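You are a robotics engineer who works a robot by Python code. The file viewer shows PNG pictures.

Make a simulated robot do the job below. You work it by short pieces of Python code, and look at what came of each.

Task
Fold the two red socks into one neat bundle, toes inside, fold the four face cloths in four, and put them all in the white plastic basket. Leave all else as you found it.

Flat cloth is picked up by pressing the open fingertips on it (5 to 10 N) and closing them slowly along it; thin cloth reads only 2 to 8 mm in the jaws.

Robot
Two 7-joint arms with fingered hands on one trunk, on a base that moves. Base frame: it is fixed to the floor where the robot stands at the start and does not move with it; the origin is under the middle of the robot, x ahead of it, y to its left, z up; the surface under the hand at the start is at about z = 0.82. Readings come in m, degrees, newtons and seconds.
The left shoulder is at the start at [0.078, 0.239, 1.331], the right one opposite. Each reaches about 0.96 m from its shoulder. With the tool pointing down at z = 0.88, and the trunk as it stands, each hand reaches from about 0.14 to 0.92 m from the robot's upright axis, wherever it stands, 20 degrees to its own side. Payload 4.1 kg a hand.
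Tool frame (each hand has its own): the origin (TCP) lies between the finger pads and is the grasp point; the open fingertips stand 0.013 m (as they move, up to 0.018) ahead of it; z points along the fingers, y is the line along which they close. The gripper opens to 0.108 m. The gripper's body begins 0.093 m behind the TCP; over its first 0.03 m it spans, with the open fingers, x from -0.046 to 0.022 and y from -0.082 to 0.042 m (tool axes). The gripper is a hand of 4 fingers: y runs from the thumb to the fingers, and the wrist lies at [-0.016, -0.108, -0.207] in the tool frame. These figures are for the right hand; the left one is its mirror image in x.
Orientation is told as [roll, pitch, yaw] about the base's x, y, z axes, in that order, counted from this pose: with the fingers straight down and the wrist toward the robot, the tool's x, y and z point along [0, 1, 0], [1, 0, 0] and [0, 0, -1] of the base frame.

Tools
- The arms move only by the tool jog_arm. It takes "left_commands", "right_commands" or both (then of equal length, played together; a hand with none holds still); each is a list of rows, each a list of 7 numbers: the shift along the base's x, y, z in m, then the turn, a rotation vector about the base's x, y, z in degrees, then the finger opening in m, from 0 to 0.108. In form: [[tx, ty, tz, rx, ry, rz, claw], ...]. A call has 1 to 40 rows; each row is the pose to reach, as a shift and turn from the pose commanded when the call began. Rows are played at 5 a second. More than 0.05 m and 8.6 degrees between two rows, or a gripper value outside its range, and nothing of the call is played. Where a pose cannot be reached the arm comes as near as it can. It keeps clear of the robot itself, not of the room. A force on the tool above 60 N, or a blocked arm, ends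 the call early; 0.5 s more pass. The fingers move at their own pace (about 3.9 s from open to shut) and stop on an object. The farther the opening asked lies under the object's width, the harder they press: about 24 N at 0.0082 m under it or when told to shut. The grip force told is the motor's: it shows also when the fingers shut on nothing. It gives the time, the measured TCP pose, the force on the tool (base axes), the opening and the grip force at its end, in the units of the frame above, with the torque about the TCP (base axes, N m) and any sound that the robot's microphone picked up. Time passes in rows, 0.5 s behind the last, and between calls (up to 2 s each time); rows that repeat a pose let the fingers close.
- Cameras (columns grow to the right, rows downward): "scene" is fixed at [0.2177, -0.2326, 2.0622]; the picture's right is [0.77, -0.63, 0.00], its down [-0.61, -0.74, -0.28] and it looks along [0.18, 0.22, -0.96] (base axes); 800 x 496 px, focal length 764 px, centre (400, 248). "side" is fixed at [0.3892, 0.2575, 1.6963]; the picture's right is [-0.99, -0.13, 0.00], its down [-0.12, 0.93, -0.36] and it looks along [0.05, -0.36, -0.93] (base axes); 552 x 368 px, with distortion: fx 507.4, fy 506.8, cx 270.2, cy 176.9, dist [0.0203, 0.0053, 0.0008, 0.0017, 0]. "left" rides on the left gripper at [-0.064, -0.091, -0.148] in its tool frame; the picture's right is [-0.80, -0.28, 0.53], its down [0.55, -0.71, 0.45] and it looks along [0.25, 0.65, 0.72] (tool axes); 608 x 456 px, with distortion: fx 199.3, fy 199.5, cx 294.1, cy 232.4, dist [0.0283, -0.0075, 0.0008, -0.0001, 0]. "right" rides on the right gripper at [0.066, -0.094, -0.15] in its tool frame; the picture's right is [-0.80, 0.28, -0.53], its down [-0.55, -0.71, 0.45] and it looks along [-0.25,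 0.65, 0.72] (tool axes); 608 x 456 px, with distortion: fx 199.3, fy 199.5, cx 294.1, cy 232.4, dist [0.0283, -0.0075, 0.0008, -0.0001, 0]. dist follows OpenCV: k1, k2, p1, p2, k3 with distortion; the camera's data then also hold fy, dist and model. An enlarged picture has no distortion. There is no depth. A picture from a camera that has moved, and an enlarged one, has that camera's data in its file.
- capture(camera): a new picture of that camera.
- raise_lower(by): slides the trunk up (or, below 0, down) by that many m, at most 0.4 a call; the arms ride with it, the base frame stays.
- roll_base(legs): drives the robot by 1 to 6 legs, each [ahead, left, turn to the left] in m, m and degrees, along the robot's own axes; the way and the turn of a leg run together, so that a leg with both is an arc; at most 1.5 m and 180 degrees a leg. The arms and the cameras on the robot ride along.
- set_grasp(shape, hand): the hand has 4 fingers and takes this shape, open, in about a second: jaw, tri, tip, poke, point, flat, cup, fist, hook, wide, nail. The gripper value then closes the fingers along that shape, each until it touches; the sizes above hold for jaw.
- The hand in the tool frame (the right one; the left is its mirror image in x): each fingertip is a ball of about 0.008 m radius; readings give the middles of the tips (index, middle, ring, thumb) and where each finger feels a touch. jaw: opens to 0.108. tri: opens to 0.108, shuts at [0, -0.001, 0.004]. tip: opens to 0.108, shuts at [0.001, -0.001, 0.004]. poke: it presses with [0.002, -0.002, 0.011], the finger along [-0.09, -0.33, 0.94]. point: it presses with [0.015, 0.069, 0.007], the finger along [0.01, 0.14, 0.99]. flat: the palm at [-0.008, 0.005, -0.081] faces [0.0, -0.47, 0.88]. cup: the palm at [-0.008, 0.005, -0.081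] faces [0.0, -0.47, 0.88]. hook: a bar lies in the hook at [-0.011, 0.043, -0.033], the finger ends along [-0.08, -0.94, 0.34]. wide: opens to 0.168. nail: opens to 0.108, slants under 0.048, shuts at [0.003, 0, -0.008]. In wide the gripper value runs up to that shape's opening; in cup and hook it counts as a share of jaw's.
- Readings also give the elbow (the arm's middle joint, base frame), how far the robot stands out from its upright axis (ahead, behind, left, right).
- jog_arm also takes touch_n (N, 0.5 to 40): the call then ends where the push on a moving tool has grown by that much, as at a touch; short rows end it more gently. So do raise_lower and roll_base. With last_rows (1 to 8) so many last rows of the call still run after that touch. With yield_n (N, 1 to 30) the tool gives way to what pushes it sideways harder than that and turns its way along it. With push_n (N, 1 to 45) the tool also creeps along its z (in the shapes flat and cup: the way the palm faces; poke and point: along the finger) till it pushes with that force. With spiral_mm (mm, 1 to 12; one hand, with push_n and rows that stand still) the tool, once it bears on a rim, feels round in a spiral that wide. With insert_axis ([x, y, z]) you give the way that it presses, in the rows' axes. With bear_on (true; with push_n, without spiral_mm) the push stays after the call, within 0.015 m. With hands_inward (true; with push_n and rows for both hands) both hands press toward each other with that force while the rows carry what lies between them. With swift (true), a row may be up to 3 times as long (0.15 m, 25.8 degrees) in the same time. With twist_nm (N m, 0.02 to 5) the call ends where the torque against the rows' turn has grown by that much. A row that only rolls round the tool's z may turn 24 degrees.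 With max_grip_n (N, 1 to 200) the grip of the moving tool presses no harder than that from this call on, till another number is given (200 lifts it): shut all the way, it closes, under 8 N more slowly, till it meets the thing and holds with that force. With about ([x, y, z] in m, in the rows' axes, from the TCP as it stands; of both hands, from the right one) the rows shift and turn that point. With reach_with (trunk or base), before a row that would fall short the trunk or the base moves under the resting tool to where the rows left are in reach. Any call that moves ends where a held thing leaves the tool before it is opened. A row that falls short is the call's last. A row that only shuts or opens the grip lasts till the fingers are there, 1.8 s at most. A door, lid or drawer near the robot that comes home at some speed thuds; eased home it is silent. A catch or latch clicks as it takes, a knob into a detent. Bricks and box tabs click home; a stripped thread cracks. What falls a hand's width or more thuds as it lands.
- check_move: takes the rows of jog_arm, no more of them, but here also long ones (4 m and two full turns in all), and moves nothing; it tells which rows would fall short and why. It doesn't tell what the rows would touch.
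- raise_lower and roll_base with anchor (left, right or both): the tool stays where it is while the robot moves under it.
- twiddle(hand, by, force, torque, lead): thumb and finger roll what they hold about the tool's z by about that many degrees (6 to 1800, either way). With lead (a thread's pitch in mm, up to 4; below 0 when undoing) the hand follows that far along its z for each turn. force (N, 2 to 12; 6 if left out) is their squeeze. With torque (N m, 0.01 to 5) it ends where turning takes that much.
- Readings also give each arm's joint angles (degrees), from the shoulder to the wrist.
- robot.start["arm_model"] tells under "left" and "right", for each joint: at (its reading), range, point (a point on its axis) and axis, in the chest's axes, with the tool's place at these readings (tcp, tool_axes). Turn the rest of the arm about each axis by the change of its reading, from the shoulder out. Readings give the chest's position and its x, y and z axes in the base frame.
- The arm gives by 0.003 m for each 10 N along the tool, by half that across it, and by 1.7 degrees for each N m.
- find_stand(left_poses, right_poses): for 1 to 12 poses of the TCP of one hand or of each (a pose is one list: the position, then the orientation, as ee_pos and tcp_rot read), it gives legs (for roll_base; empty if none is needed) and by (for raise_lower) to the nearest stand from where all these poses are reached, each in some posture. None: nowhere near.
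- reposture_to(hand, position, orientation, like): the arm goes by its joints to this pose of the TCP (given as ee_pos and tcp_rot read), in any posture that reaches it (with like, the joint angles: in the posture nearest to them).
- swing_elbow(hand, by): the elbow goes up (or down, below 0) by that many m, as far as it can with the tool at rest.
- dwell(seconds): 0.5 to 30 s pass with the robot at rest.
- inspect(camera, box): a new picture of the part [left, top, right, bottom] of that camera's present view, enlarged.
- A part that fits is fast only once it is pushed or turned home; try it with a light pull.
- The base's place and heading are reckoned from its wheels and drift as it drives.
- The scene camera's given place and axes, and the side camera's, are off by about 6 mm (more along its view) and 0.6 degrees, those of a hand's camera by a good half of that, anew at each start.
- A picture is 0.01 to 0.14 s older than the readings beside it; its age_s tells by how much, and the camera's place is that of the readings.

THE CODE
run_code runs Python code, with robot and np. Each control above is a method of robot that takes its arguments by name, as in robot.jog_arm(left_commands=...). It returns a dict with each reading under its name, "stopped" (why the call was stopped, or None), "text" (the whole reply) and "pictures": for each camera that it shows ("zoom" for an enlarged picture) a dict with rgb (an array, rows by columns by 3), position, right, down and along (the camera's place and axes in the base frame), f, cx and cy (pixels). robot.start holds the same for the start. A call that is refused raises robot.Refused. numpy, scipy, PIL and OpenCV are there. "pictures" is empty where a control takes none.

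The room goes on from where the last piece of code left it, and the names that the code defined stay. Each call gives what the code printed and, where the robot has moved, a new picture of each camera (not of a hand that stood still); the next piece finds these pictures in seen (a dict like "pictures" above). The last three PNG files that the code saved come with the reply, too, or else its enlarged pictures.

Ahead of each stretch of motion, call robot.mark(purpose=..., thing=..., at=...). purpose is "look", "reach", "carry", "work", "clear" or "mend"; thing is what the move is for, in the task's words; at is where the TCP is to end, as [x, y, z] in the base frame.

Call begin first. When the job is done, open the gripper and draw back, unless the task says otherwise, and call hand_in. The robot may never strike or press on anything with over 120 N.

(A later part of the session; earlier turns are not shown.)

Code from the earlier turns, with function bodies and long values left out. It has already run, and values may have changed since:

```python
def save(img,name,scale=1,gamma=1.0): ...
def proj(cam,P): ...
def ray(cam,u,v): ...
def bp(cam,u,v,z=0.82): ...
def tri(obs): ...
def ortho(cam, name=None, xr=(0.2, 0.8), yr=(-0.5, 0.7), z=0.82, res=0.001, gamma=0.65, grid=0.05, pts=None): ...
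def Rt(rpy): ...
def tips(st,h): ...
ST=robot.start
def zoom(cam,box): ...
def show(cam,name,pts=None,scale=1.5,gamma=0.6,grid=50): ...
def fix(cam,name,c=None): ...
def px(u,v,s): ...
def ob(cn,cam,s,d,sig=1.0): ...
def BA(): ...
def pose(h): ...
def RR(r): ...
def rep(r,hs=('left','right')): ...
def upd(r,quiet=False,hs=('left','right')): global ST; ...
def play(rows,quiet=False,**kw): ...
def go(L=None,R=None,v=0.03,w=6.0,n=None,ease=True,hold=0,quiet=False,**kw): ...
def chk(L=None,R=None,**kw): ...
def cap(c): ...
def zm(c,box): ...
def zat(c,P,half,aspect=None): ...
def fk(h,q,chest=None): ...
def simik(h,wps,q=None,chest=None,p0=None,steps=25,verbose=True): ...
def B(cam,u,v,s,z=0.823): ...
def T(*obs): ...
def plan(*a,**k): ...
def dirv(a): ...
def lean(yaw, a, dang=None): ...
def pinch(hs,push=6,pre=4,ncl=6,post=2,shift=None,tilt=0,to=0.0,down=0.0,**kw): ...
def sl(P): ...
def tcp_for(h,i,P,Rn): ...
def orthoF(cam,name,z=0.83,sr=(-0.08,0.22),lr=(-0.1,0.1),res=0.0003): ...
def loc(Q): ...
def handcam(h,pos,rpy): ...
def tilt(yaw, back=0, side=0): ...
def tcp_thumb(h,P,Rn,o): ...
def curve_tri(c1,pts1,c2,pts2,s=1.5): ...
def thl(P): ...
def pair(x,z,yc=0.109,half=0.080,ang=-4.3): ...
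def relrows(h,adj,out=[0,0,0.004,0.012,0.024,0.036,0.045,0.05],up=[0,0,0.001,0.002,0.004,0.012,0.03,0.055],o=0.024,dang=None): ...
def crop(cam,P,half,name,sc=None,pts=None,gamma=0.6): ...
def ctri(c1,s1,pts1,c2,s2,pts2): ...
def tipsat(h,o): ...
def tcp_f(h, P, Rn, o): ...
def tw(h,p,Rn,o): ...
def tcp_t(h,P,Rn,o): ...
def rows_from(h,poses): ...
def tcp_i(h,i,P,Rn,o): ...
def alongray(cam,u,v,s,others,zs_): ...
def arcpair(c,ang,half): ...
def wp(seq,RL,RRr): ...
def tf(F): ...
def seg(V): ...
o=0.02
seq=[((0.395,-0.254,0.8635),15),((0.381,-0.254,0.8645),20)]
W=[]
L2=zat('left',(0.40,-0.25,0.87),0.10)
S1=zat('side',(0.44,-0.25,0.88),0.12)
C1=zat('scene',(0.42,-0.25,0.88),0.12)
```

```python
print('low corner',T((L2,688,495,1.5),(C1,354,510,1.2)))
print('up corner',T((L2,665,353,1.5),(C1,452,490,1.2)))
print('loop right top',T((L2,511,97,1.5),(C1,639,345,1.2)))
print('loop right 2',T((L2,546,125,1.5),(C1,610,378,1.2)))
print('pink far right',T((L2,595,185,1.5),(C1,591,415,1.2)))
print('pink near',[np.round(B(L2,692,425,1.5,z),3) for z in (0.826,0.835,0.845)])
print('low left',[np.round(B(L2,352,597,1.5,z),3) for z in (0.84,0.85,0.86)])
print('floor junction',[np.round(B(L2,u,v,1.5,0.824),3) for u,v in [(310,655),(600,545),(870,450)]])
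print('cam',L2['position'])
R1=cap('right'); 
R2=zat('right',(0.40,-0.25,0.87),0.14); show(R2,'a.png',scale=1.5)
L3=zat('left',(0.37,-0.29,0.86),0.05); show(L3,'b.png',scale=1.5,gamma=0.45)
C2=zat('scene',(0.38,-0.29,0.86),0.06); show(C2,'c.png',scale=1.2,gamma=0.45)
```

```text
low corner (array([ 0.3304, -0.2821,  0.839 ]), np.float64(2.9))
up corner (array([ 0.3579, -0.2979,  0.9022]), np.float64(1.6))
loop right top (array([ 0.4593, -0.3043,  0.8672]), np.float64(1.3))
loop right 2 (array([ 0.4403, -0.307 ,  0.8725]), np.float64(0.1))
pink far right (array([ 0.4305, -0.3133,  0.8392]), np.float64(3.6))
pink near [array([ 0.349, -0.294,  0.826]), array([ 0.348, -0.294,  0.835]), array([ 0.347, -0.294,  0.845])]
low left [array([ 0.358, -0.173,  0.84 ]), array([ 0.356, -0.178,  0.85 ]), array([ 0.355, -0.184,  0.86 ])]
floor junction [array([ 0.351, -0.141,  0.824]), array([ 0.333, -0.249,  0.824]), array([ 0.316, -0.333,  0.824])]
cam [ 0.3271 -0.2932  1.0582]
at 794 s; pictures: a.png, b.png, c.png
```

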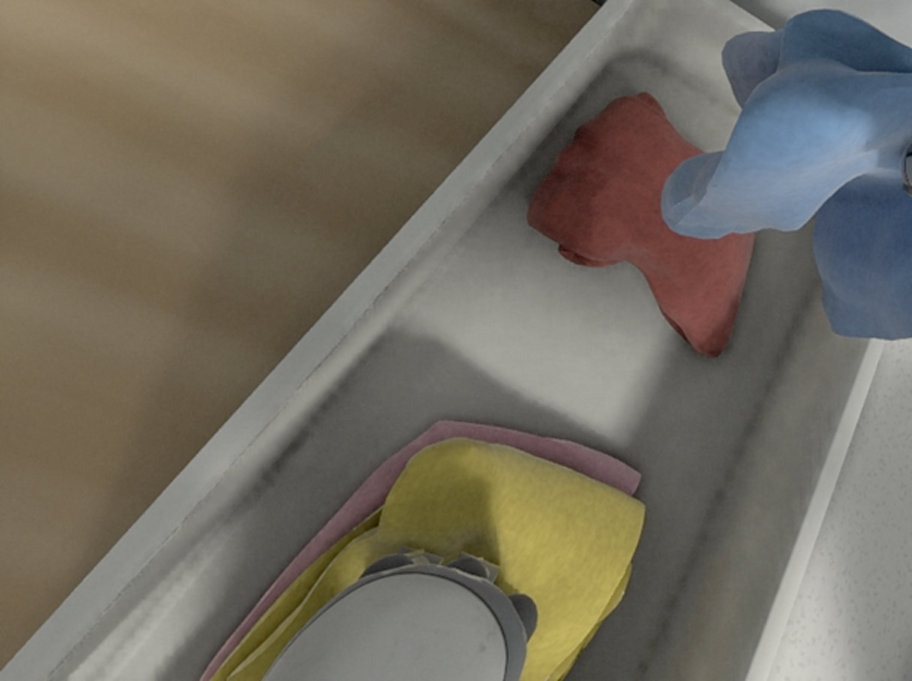

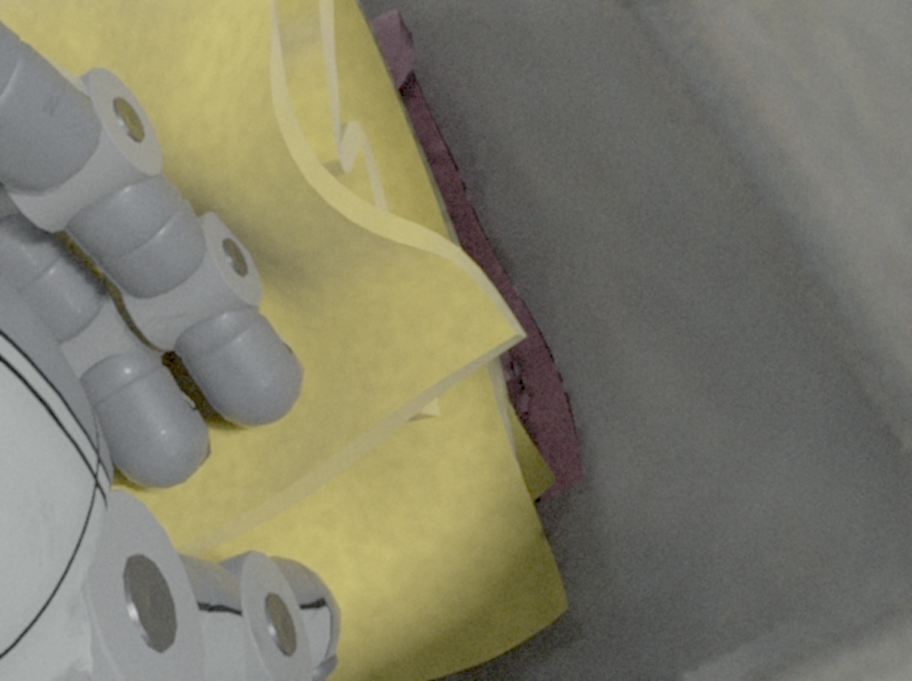

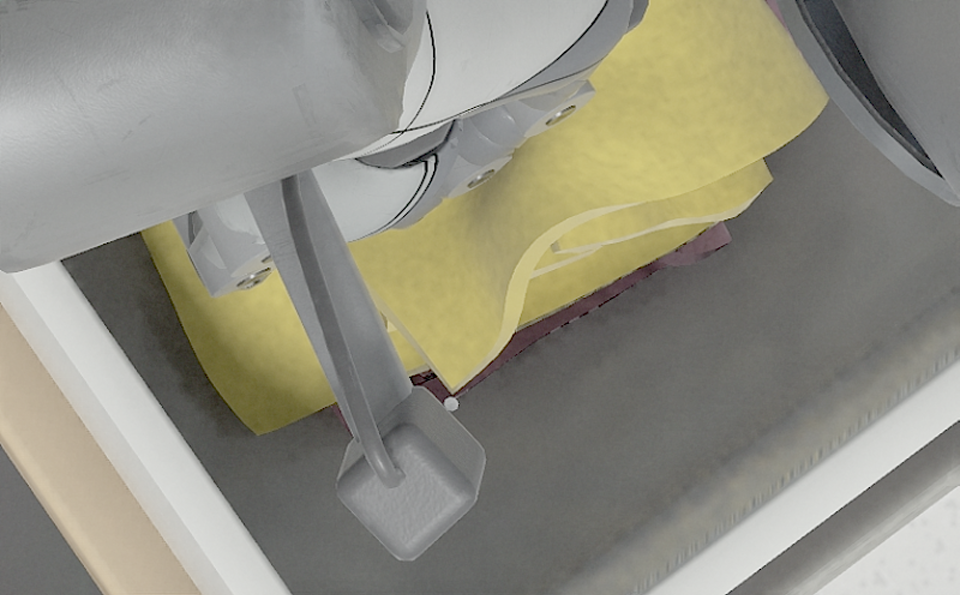

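```python
robot.mark(purpose='mend',thing='yellow face cloth',at=[0.363,-0.253,0.878])
o=0.02
seq=[((0.383,-0.254,0.880),15),((0.396,-0.256,0.893),9),((0.410,-0.258,0.890),5),((0.411,-0.258,0.876),5),((0.400,-0.258,0.872),9),((0.390,-0.258,0.870),14),((0.379,-0.258,0.868),20)]
W=[]
for P,a in seq:
    Rn=tilt(-6,a,8); W.append((tcp_f('left',P,Rn,o),Rn,o)); print(np.round(W[-1][0],3))
r=go(L=W,v=0.006,w=3)
print(tips(ST,'left'))
L2=zat('left',(0.39,-0.25,0.87),0.10); show(L2,'c.png',scale=1.5)
S1=zat('side',(0.42,-0.25,0.88),0.12); show(S1,'a.png',scale=1.6)
C1=zat('scene',(0.40,-0.25,0.88),0.10); show(C1,'b.png',scale=1.2)
```

```text
[ 0.367 -0.252  0.888]
[ 0.379 -0.254  0.9  ]
[ 0.392 -0.256  0.895]
[ 0.393 -0.256  0.881]
[ 0.383 -0.256  0.879]
[ 0.374 -0.256  0.878]
[ 0.363 -0.256  0.878]
t 797.6 stopped: None
  left [0.3636, -0.2562, 0.8785] [-8.1, 20.2, -5.9] F [2.0, -0.7, 3.4] w 0.022 g 0.1 q [50.7, -5.8, -95.4, 84.7, 29.4, -77.8, 108.9]
  | left joints allow a turn about the tool's z of: [120.0, -20.0]
[[ 0.3777 -0.2675  0.8701]
 [ 0.3795 -0.248   0.8672]
 [ 0.3815 -0.2315  0.8691]
 [ 0.3454 -0.2546  0.8819]]
at 799 s; pictures: scene, left, side, c.png, a.png, b.png
```

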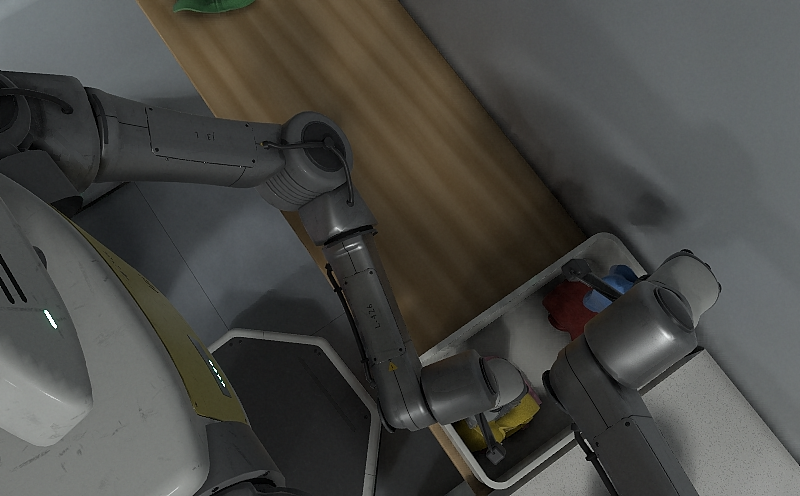

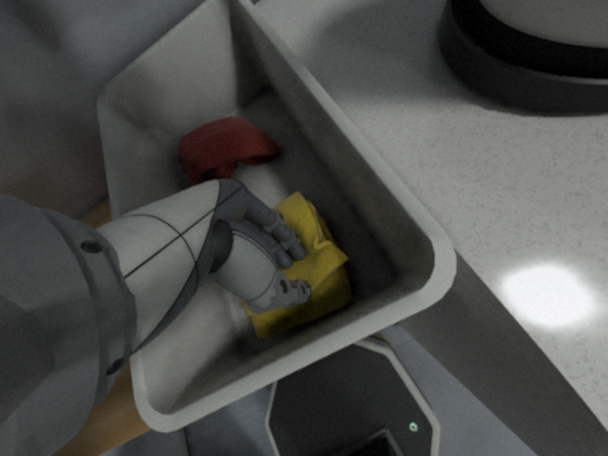

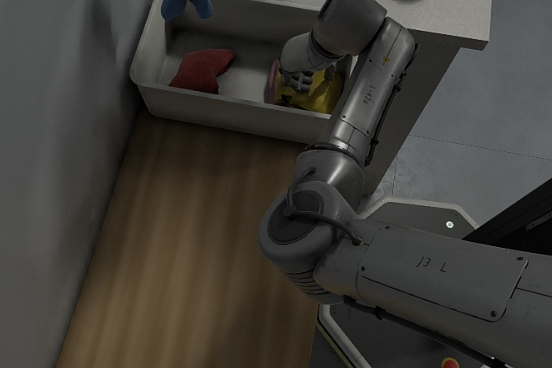

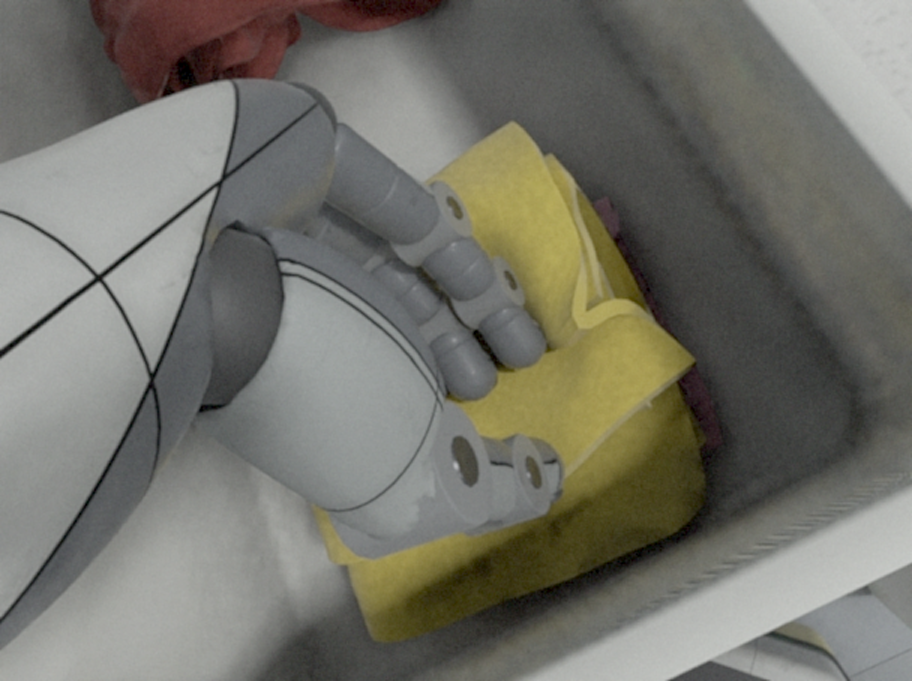

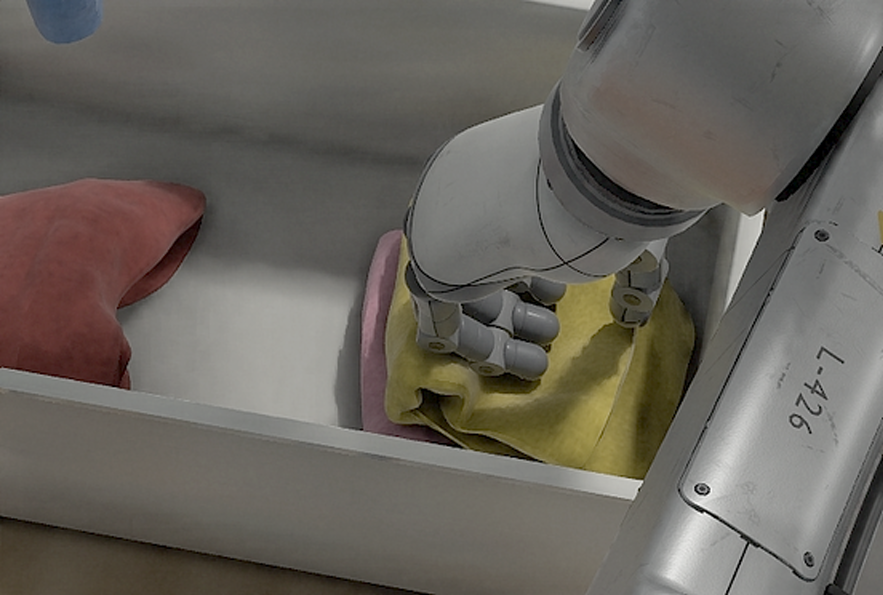

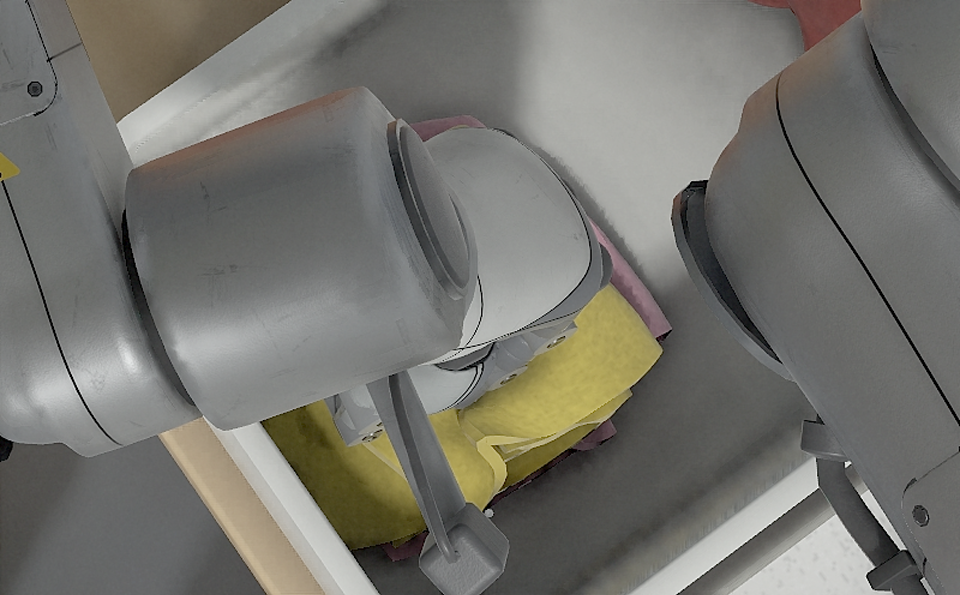

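```python
L3=zat('left',(0.335,-0.28,0.85),0.05); show(L3,'a.png',scale=1.5,gamma=0.4)
S2=zat('side',(0.35,-0.22,0.86),0.055); show(S2,'b.png',scale=1.6,gamma=0.4)
C2=zat('scene',(0.35,-0.28,0.86),0.055); show(C2,'c.png',scale=1.2,gamma=0.4)
print('up corner',[np.round(B(L2,695,362,1.5,z),3) for z in (0.865,0.875,0.885)])
print('up left',[np.round(B(L2,335,565,1.5,z),3) for z in (0.855,0.865,0.875)])
print('low left',[np.round(B(L2,378,641,1.5,z),3) for z in (0.83,0.845,0.86)])
print('low mid',[np.round(B(L2,560,583,1.5,z),3) for z in (0.83,0.845,0.86)])
print('rim',[np.round(B(L2,u,v,1.5,0.95),3) for u,v in [(555,680),(910,505)]])
```

```text
up corner [array([ 0.349, -0.304,  0.865]), array([ 0.348, -0.303,  0.875]), array([ 0.346, -0.303,  0.885])]
up left [array([ 0.357, -0.18 ,  0.855]), array([ 0.356, -0.186,  0.865]), array([ 0.354, -0.191,  0.875])]
low left [array([ 0.333, -0.169,  0.83 ]), array([ 0.333, -0.178,  0.845]), array([ 0.332, -0.186,  0.86 ])]
low mid [array([ 0.319, -0.232,  0.83 ]), array([ 0.32 , -0.236,  0.845]), array([ 0.32, -0.24,  0.86])]
rim [array([ 0.311, -0.257,  0.95 ]), array([ 0.307, -0.313,  0.95 ])]
at 799 s; pictures: a.png, b.png, c.png
```

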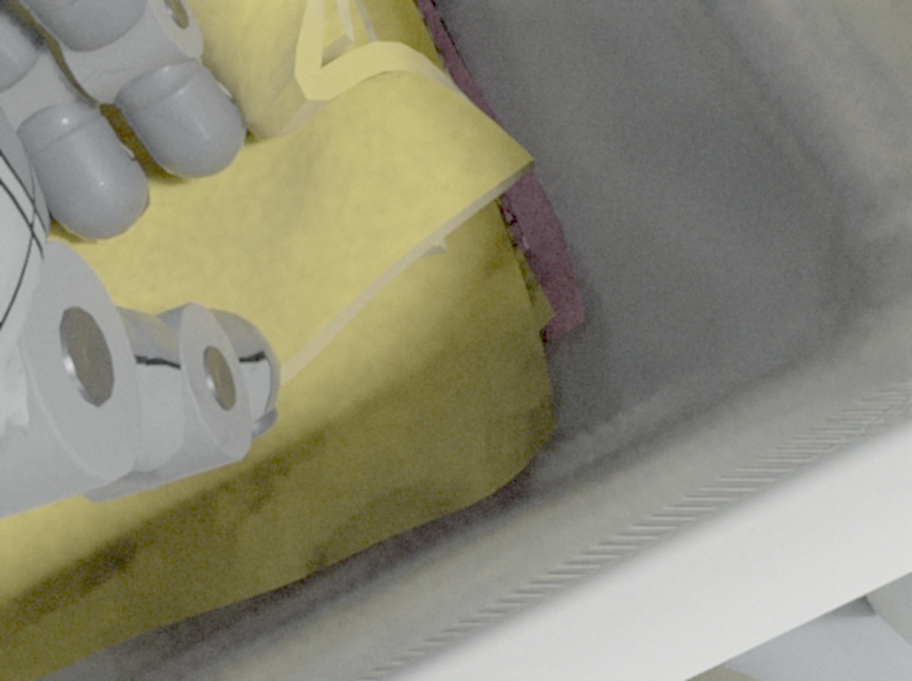

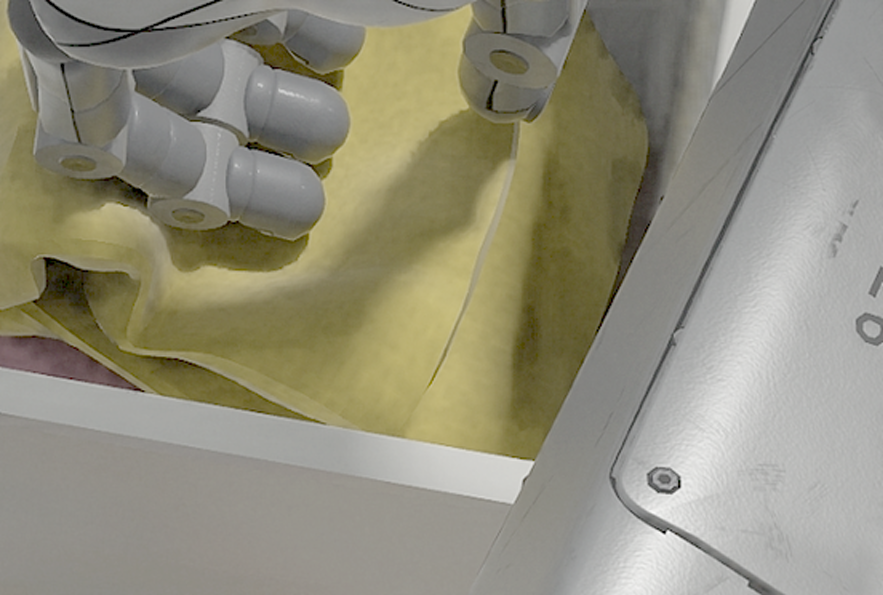

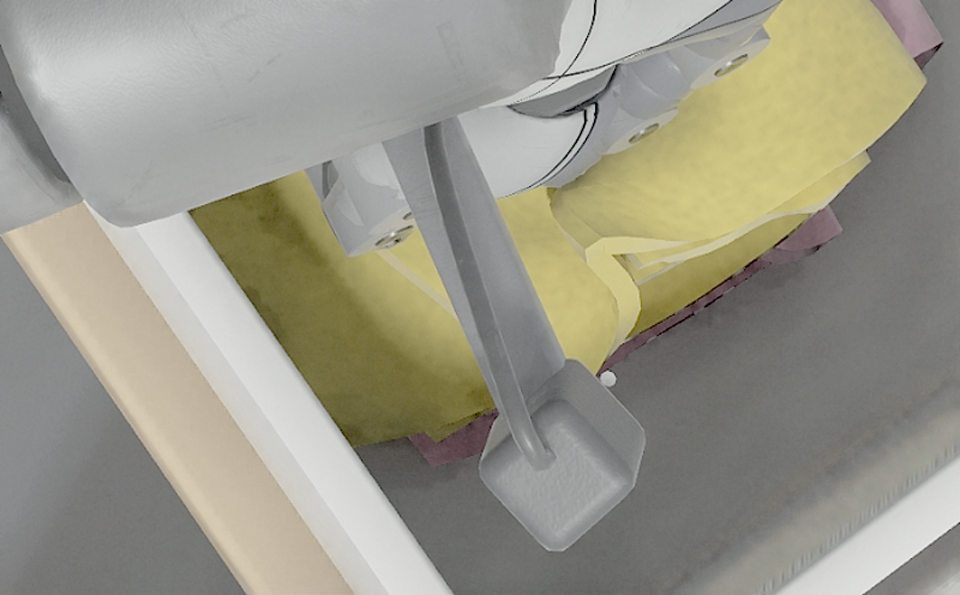

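```python
robot.mark(purpose='mend',thing='yellow face cloth',at=[0.350,-0.256,0.88])
o=0.02
seq=[((0.372,-0.258,0.869),23),((0.365,-0.258,0.8695),26)]
W=[]
for P,a in seq:
    Rn=tilt(-6,a,8); W.append((tcp_f('left',P,Rn,o),Rn,o)); print(np.round(W[-1][0],3))
r=go(L=W,v=0.003,w=1.5)
print(tips(ST,'left'))
L2=zat('left',(0.375,-0.25,0.87),0.10); show(L2,'c.png',scale=1.5)
S1=zat('side',(0.40,-0.25,0.88),0.11); show(S1,'a.png',scale=1.6)
C1=zat('scene',(0.39,-0.25,0.88),0.10); show(C1,'b.png',scale=1.2)
```

```text
[ 0.357 -0.256  0.879]
[ 0.351 -0.256  0.881]
t 800.3 stopped: None
  left [0.3504, -0.2564, 0.8801] [-8.2, 25.8, -5.9] F [1.2, 0.7, 3.7] w 0.021 g 0.1 q [53.9, -5.6, -96.0, 85.3, 37.6, -75.6, 109.7]
  | left joints allow a turn about the tool's z of: [90.0, -20.0]
[[ 0.3641 -0.2672  0.8694]
 [ 0.3639 -0.249   0.8679]
 [ 0.367  -0.2311  0.8677]
 [ 0.3326 -0.2548  0.8853]]
at 800 s; pictures: scene, left, side, c.png, a.png, b.png
```

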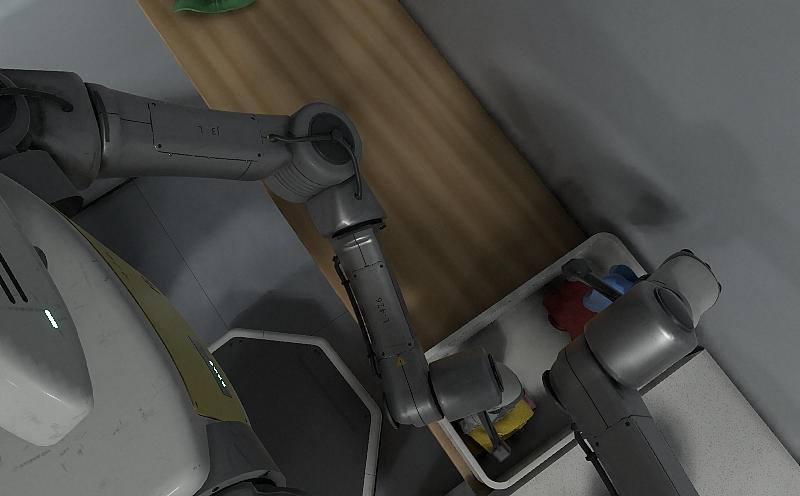

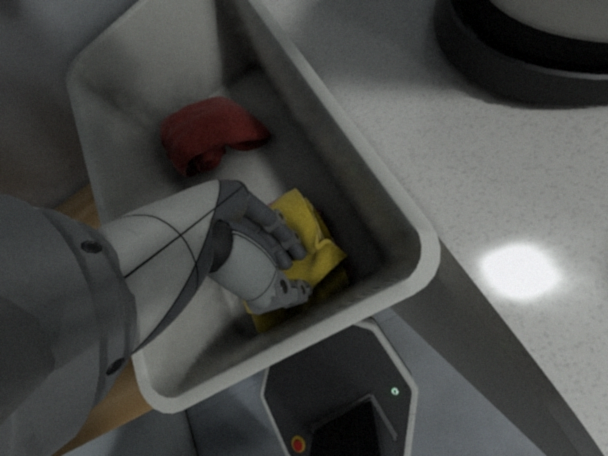

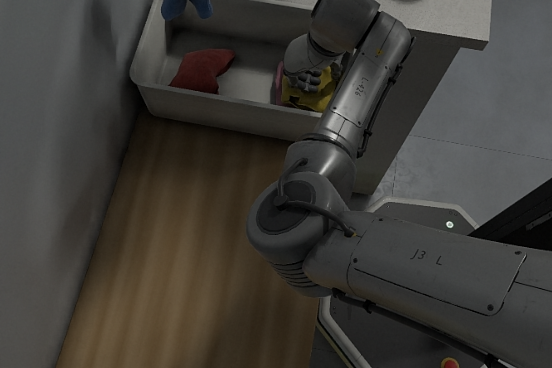

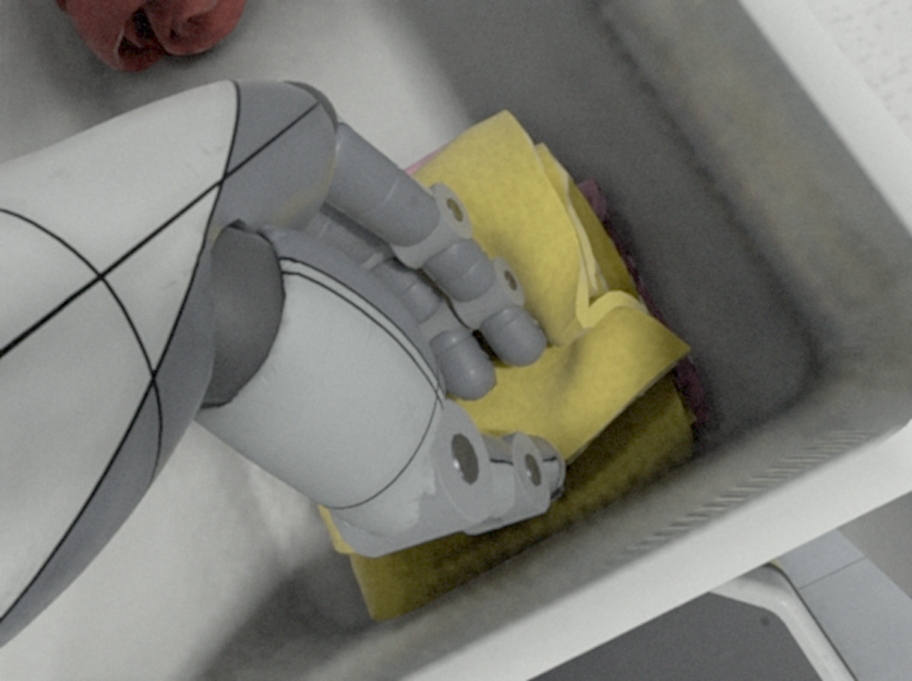

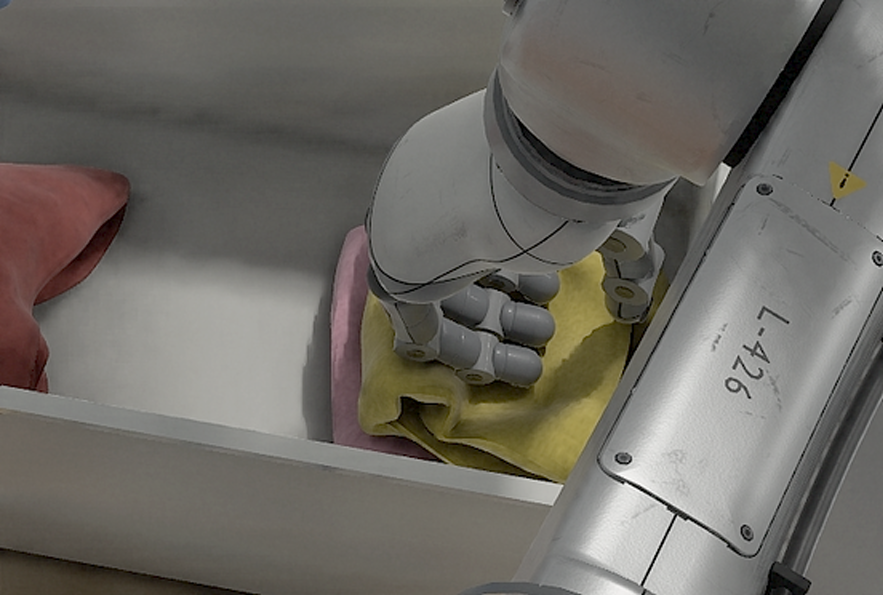

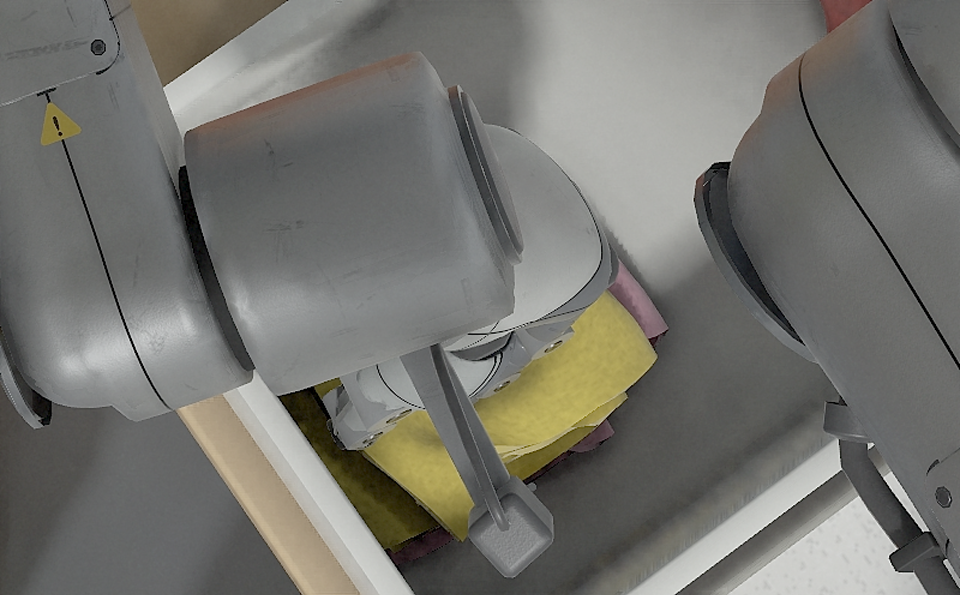

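```python
robot.mark(purpose='clear',thing='yellow face cloth',at=[0.41,-0.25,0.99])
W=[((0.351,-0.256,0.898),tilt(-6,24,8),0.02),((0.372,-0.255,0.94),tilt(-5,16,6),0.02),((0.41,-0.25,0.99),tilt(-3,6,3),0.02)]
r=go(L=W,v=0.015,w=4)
L2=zat('left',(0.375,-0.25,0.86),0.10); show(L2,'c.png',scale=1.5,gamma=0.5)
S1=zat('side',(0.39,-0.25,0.87),0.11); show(S1,'a.png',scale=1.6)
C1=zat('scene',(0.38,-0.25,0.87),0.10); show(C1,'b.png',scale=1.2)
```

```text
t 803.2 stopped: None
  left [0.41, -0.2504, 0.9893] [-2.8, 6.3, -3.2] F [-0.6, -0.2, 1.2] w 0.0199 g 0.1 q [67.4, -4.6, -95.8, 96.5, 32.5, -91.9, 118.9]
  | left joints allow a turn about the tool's z of: [120.0, -30.0]
at 803 s; pictures: scene, left, side, c.png, a.png, b.png
```

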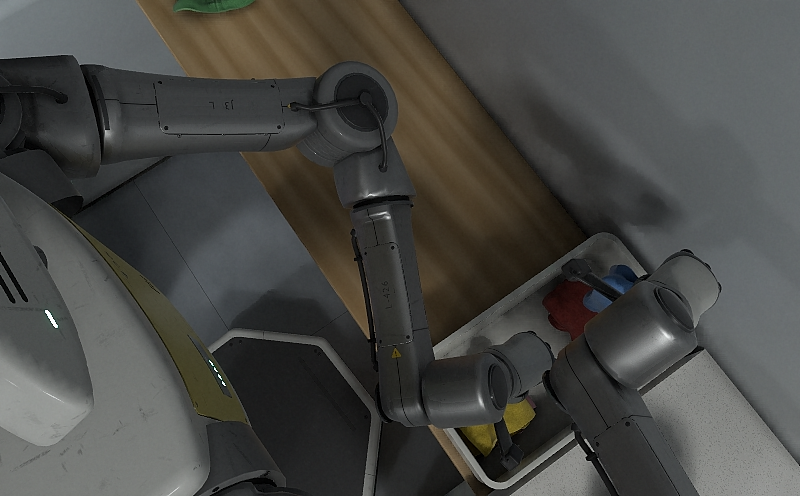

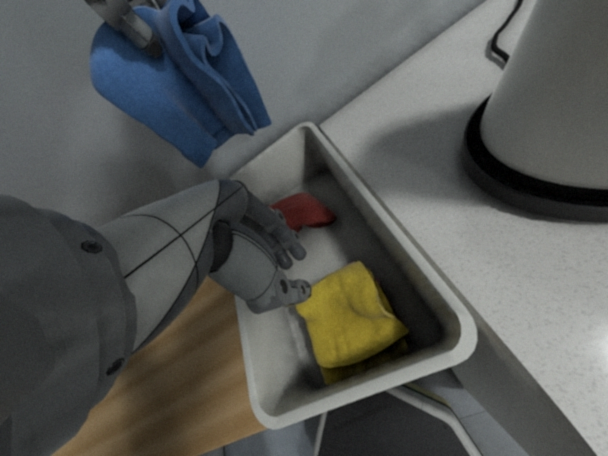

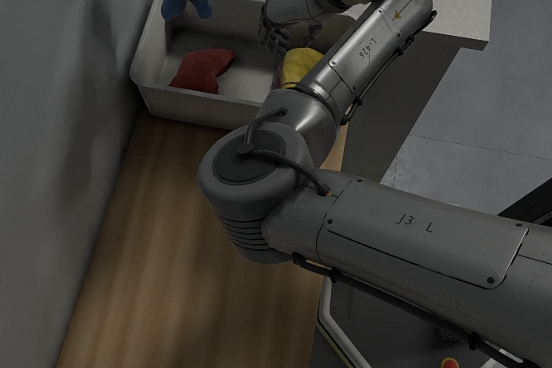

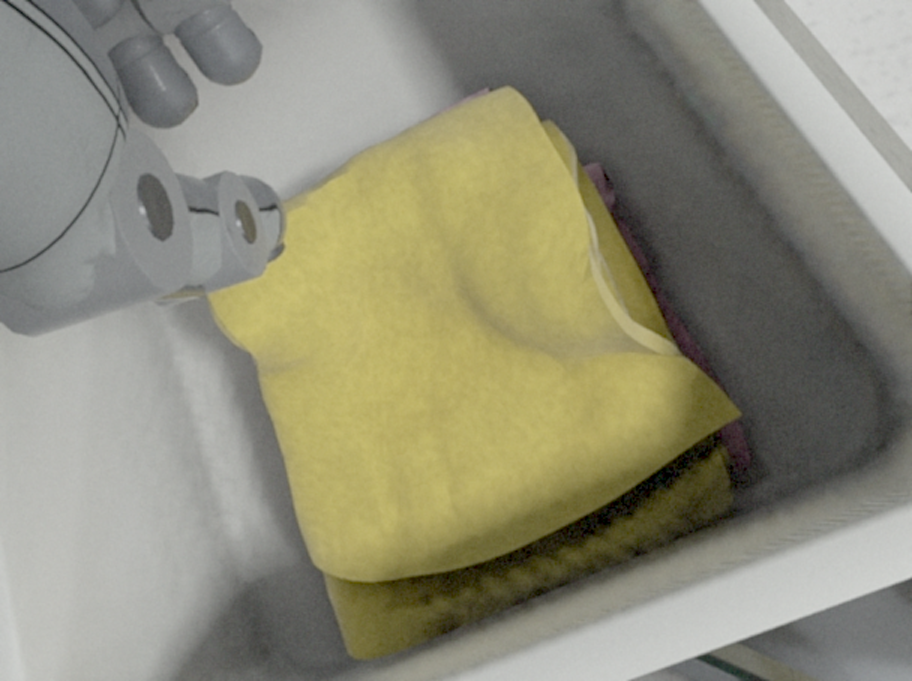

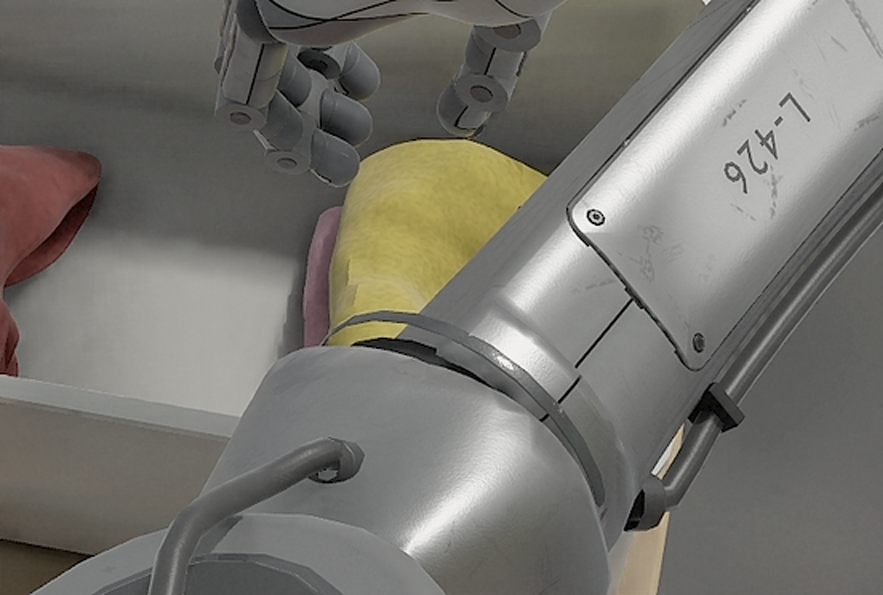

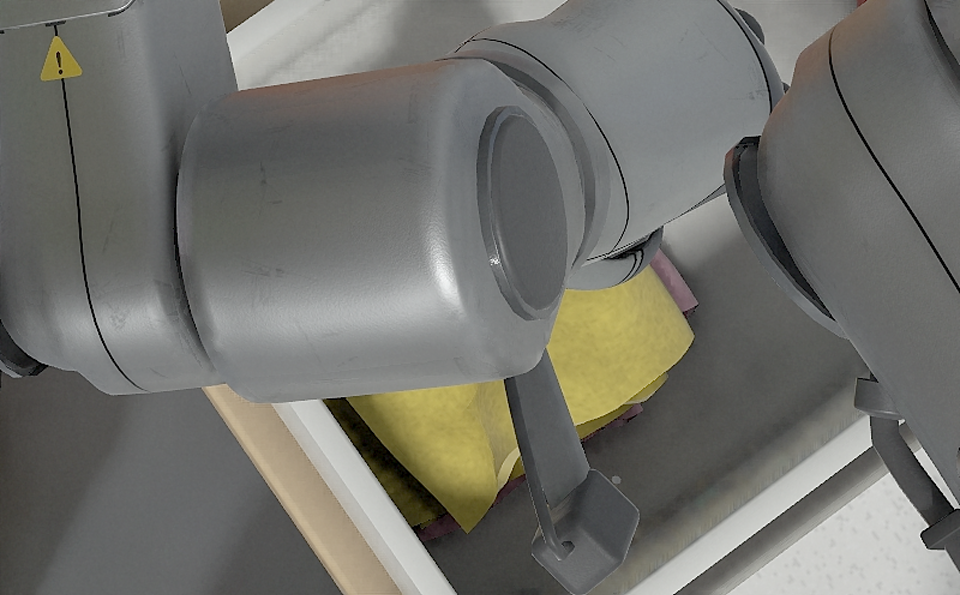

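```python
print('up corner',T((L2,741,413,1.5),(C1,467,532,1.2)))
print('loop right top',T((L2,512,87,1.5),(C1,694,338,1.2)))
R2=zat('right',(0.38,-0.25,0.87),0.11); show(R2,'a.png',scale=1.5)
for nm,(u,v),zs in [('low right',(732,505),(0.828,0.84)),('low left',(357,659),(0.83,0.845)),('up left',(335,574),(0.865,0.88)),('up mid',(540,540),(0.865,0.88)),('far left',(210,295),(0.865,0.88))]:
    print(nm,[np.round(B(L2,u,v,1.5,z),3) for z in zs])
Lb=zat('left',(0.575,-0.27,1.09),0.09); show(Lb,'b.png',scale=1.5)
Sb=zat('side',(0.575,-0.27,1.09),0.10); show(Sb,'c.png',scale=1.6)
```

```text
up corner (array([ 0.329 , -0.3054,  0.8495]), np.float64(3.7))
loop right top (array([ 0.425 , -0.3046,  0.8775]), np.float64(0.5))
low right [array([ 0.313, -0.288,  0.828]), array([ 0.313, -0.289,  0.84 ])]
low left [array([ 0.32 , -0.172,  0.83 ]), array([ 0.321, -0.178,  0.845])]
up left [array([ 0.34 , -0.189,  0.865]), array([ 0.339, -0.195,  0.88 ])]
up mid [array([ 0.326, -0.245,  0.865]), array([ 0.326, -0.248,  0.88 ])]
far left [array([ 0.424, -0.187,  0.865]), array([ 0.419, -0.193,  0.88 ])]
at 803 s; pictures: a.png, b.png, c.png
```

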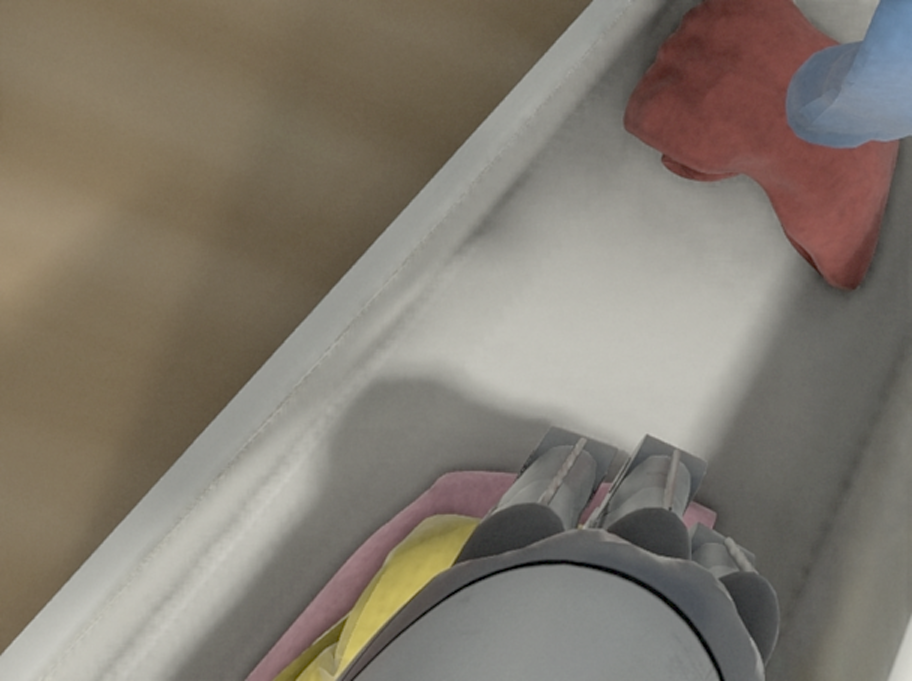

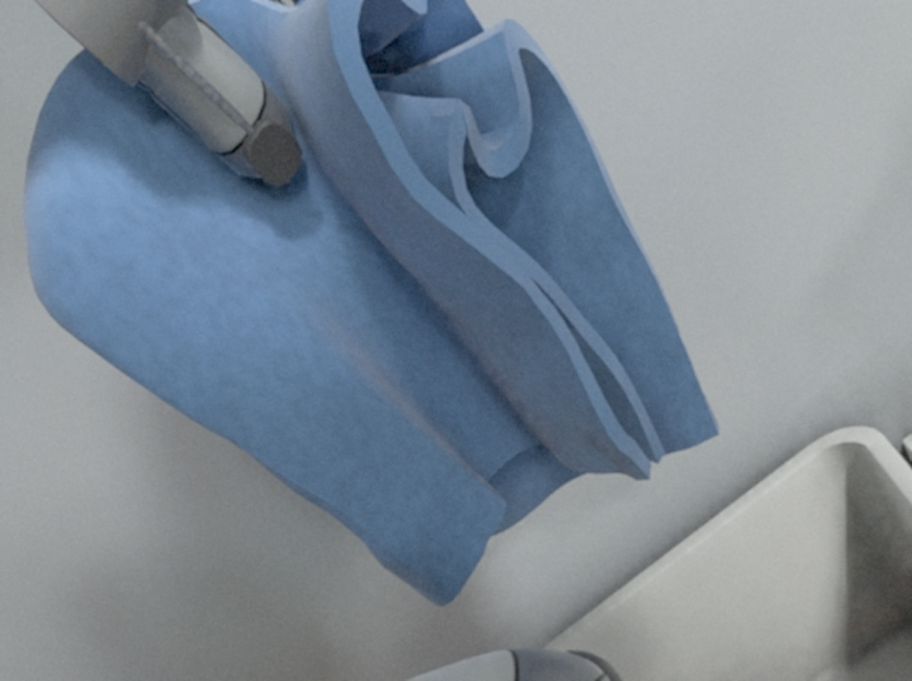

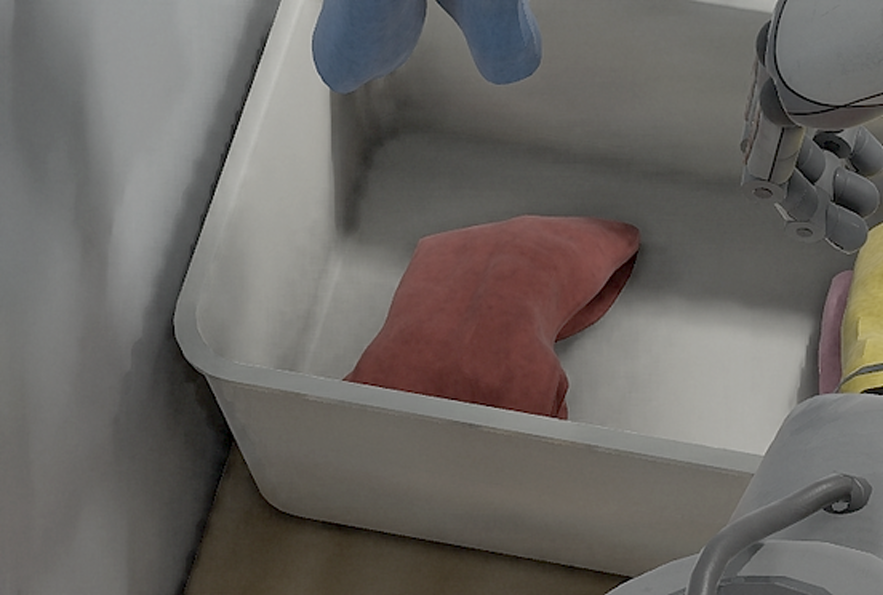

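```python
Rs=zat('right',(0.56,-0.25,0.85),0.13)
ortho(Rs,'a.png',xr=(0.42,0.72),yr=(-0.39,-0.11),z=0.84,res=0.0004,grid=0.02)
ortho(Sb,'b.png',xr=(0.42,0.72),yr=(-0.39,-0.11),z=0.84,res=0.0004,grid=0.02)
Cs=zat('scene',(0.58,-0.25,0.87),0.14); show(Cs,'c.png',scale=1.2)
```

```text
at 803 s; pictures: a.png, b.png, c.png
```

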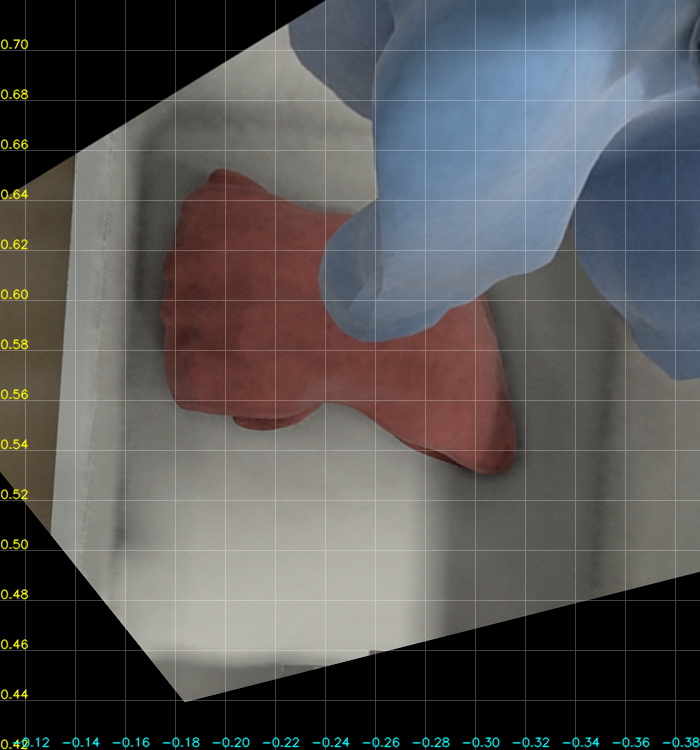

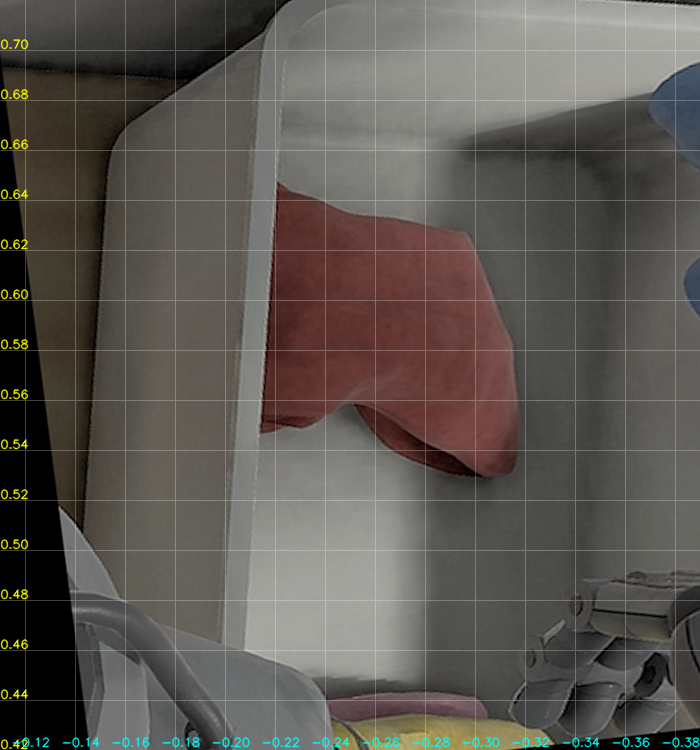

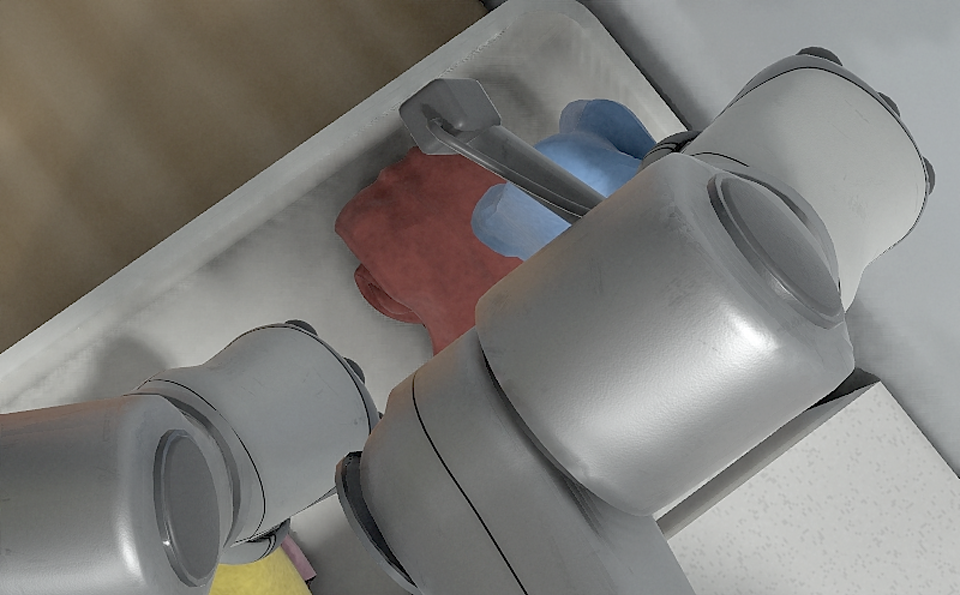

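```python
robot.mark(purpose='work',thing='sock bundle',at=[0.542,-0.268,0.849])
o=0.02
W=[((0.455,-0.26,0.925),tilt(-3,0,6),o)]
for P,a in [((0.505,-0.272,0.875),-5),((0.515,-0.274,0.851),-8),((0.535,-0.274,0.849),-14),((0.560,-0.274,0.850),-18)]:
    Rn=tilt(-2,a,7); W.append((tcp_f('left',P,Rn,o),Rn,o)); print(np.round(W[-1][0],3))
print(chk(L=W))
r=go(L=W,v=0.012,w=3)
print(tips(ST,'left'))
S1=zat('side',(0.55,-0.25,0.87),0.14); show(S1,'a.png',scale=1.6)
Rs=zat('right',(0.58,-0.25,0.85),0.13)
ortho(Rs,'b.png',xr=(0.42,0.72),yr=(-0.39,-0.11),z=0.84,res=0.0004,grid=0.02)
L2=zat('left',(0.56,-0.27,0.86),0.12); show(L2,'c.png',scale=1.5,gamma=0.5)
```

```text
[ 0.487 -0.271  0.877]
[ 0.497 -0.273  0.852]
[ 0.517 -0.273  0.848]
[ 0.542 -0.273  0.848]
9 rows
left hand would fall short: row 8, 9 (row 8: the arm would meet the robot's body; short by 0.01 m and 2.0 degrees; the last pose is in reach with the trunk moved by -0.05 m; with reach_with the robot looks for a place from which the rows are in reach)
left fingertips at the last pose, as now bent (base frame): [[0.56, -0.283, 0.85], [0.56, -0.265, 0.848], [0.561, -0.247, 0.85], [0.525, -0.272, 0.839]]
None
t 807.3 stopped: None
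  left [0.5157, -0.2733, 0.8479] [-7.1, -13.8, -1.9] F [-1.8, 0.1, 2.0] w 0.0199 g 0.1 q [52.6, -14.5, -109.7, 53.9, 3.6, -67.6, 124.4]
  | left hand out of reach, approached as far as the arm can: row 18 (row 18: the arm would meet the robot's body; short by 0.011 m and 2.0 degrees)
  | left joints allow a turn about the tool's z of: [120.0, 0.0]
[[ 0.5339 -0.2822  0.8482]
 [ 0.5335 -0.2651  0.8467]
 [ 0.5355 -0.2472  0.849 ]
 [ 0.4987 -0.2729  0.8405]]
at 807 s; pictures: scene, left, side, a.png, b.png, c.png
```

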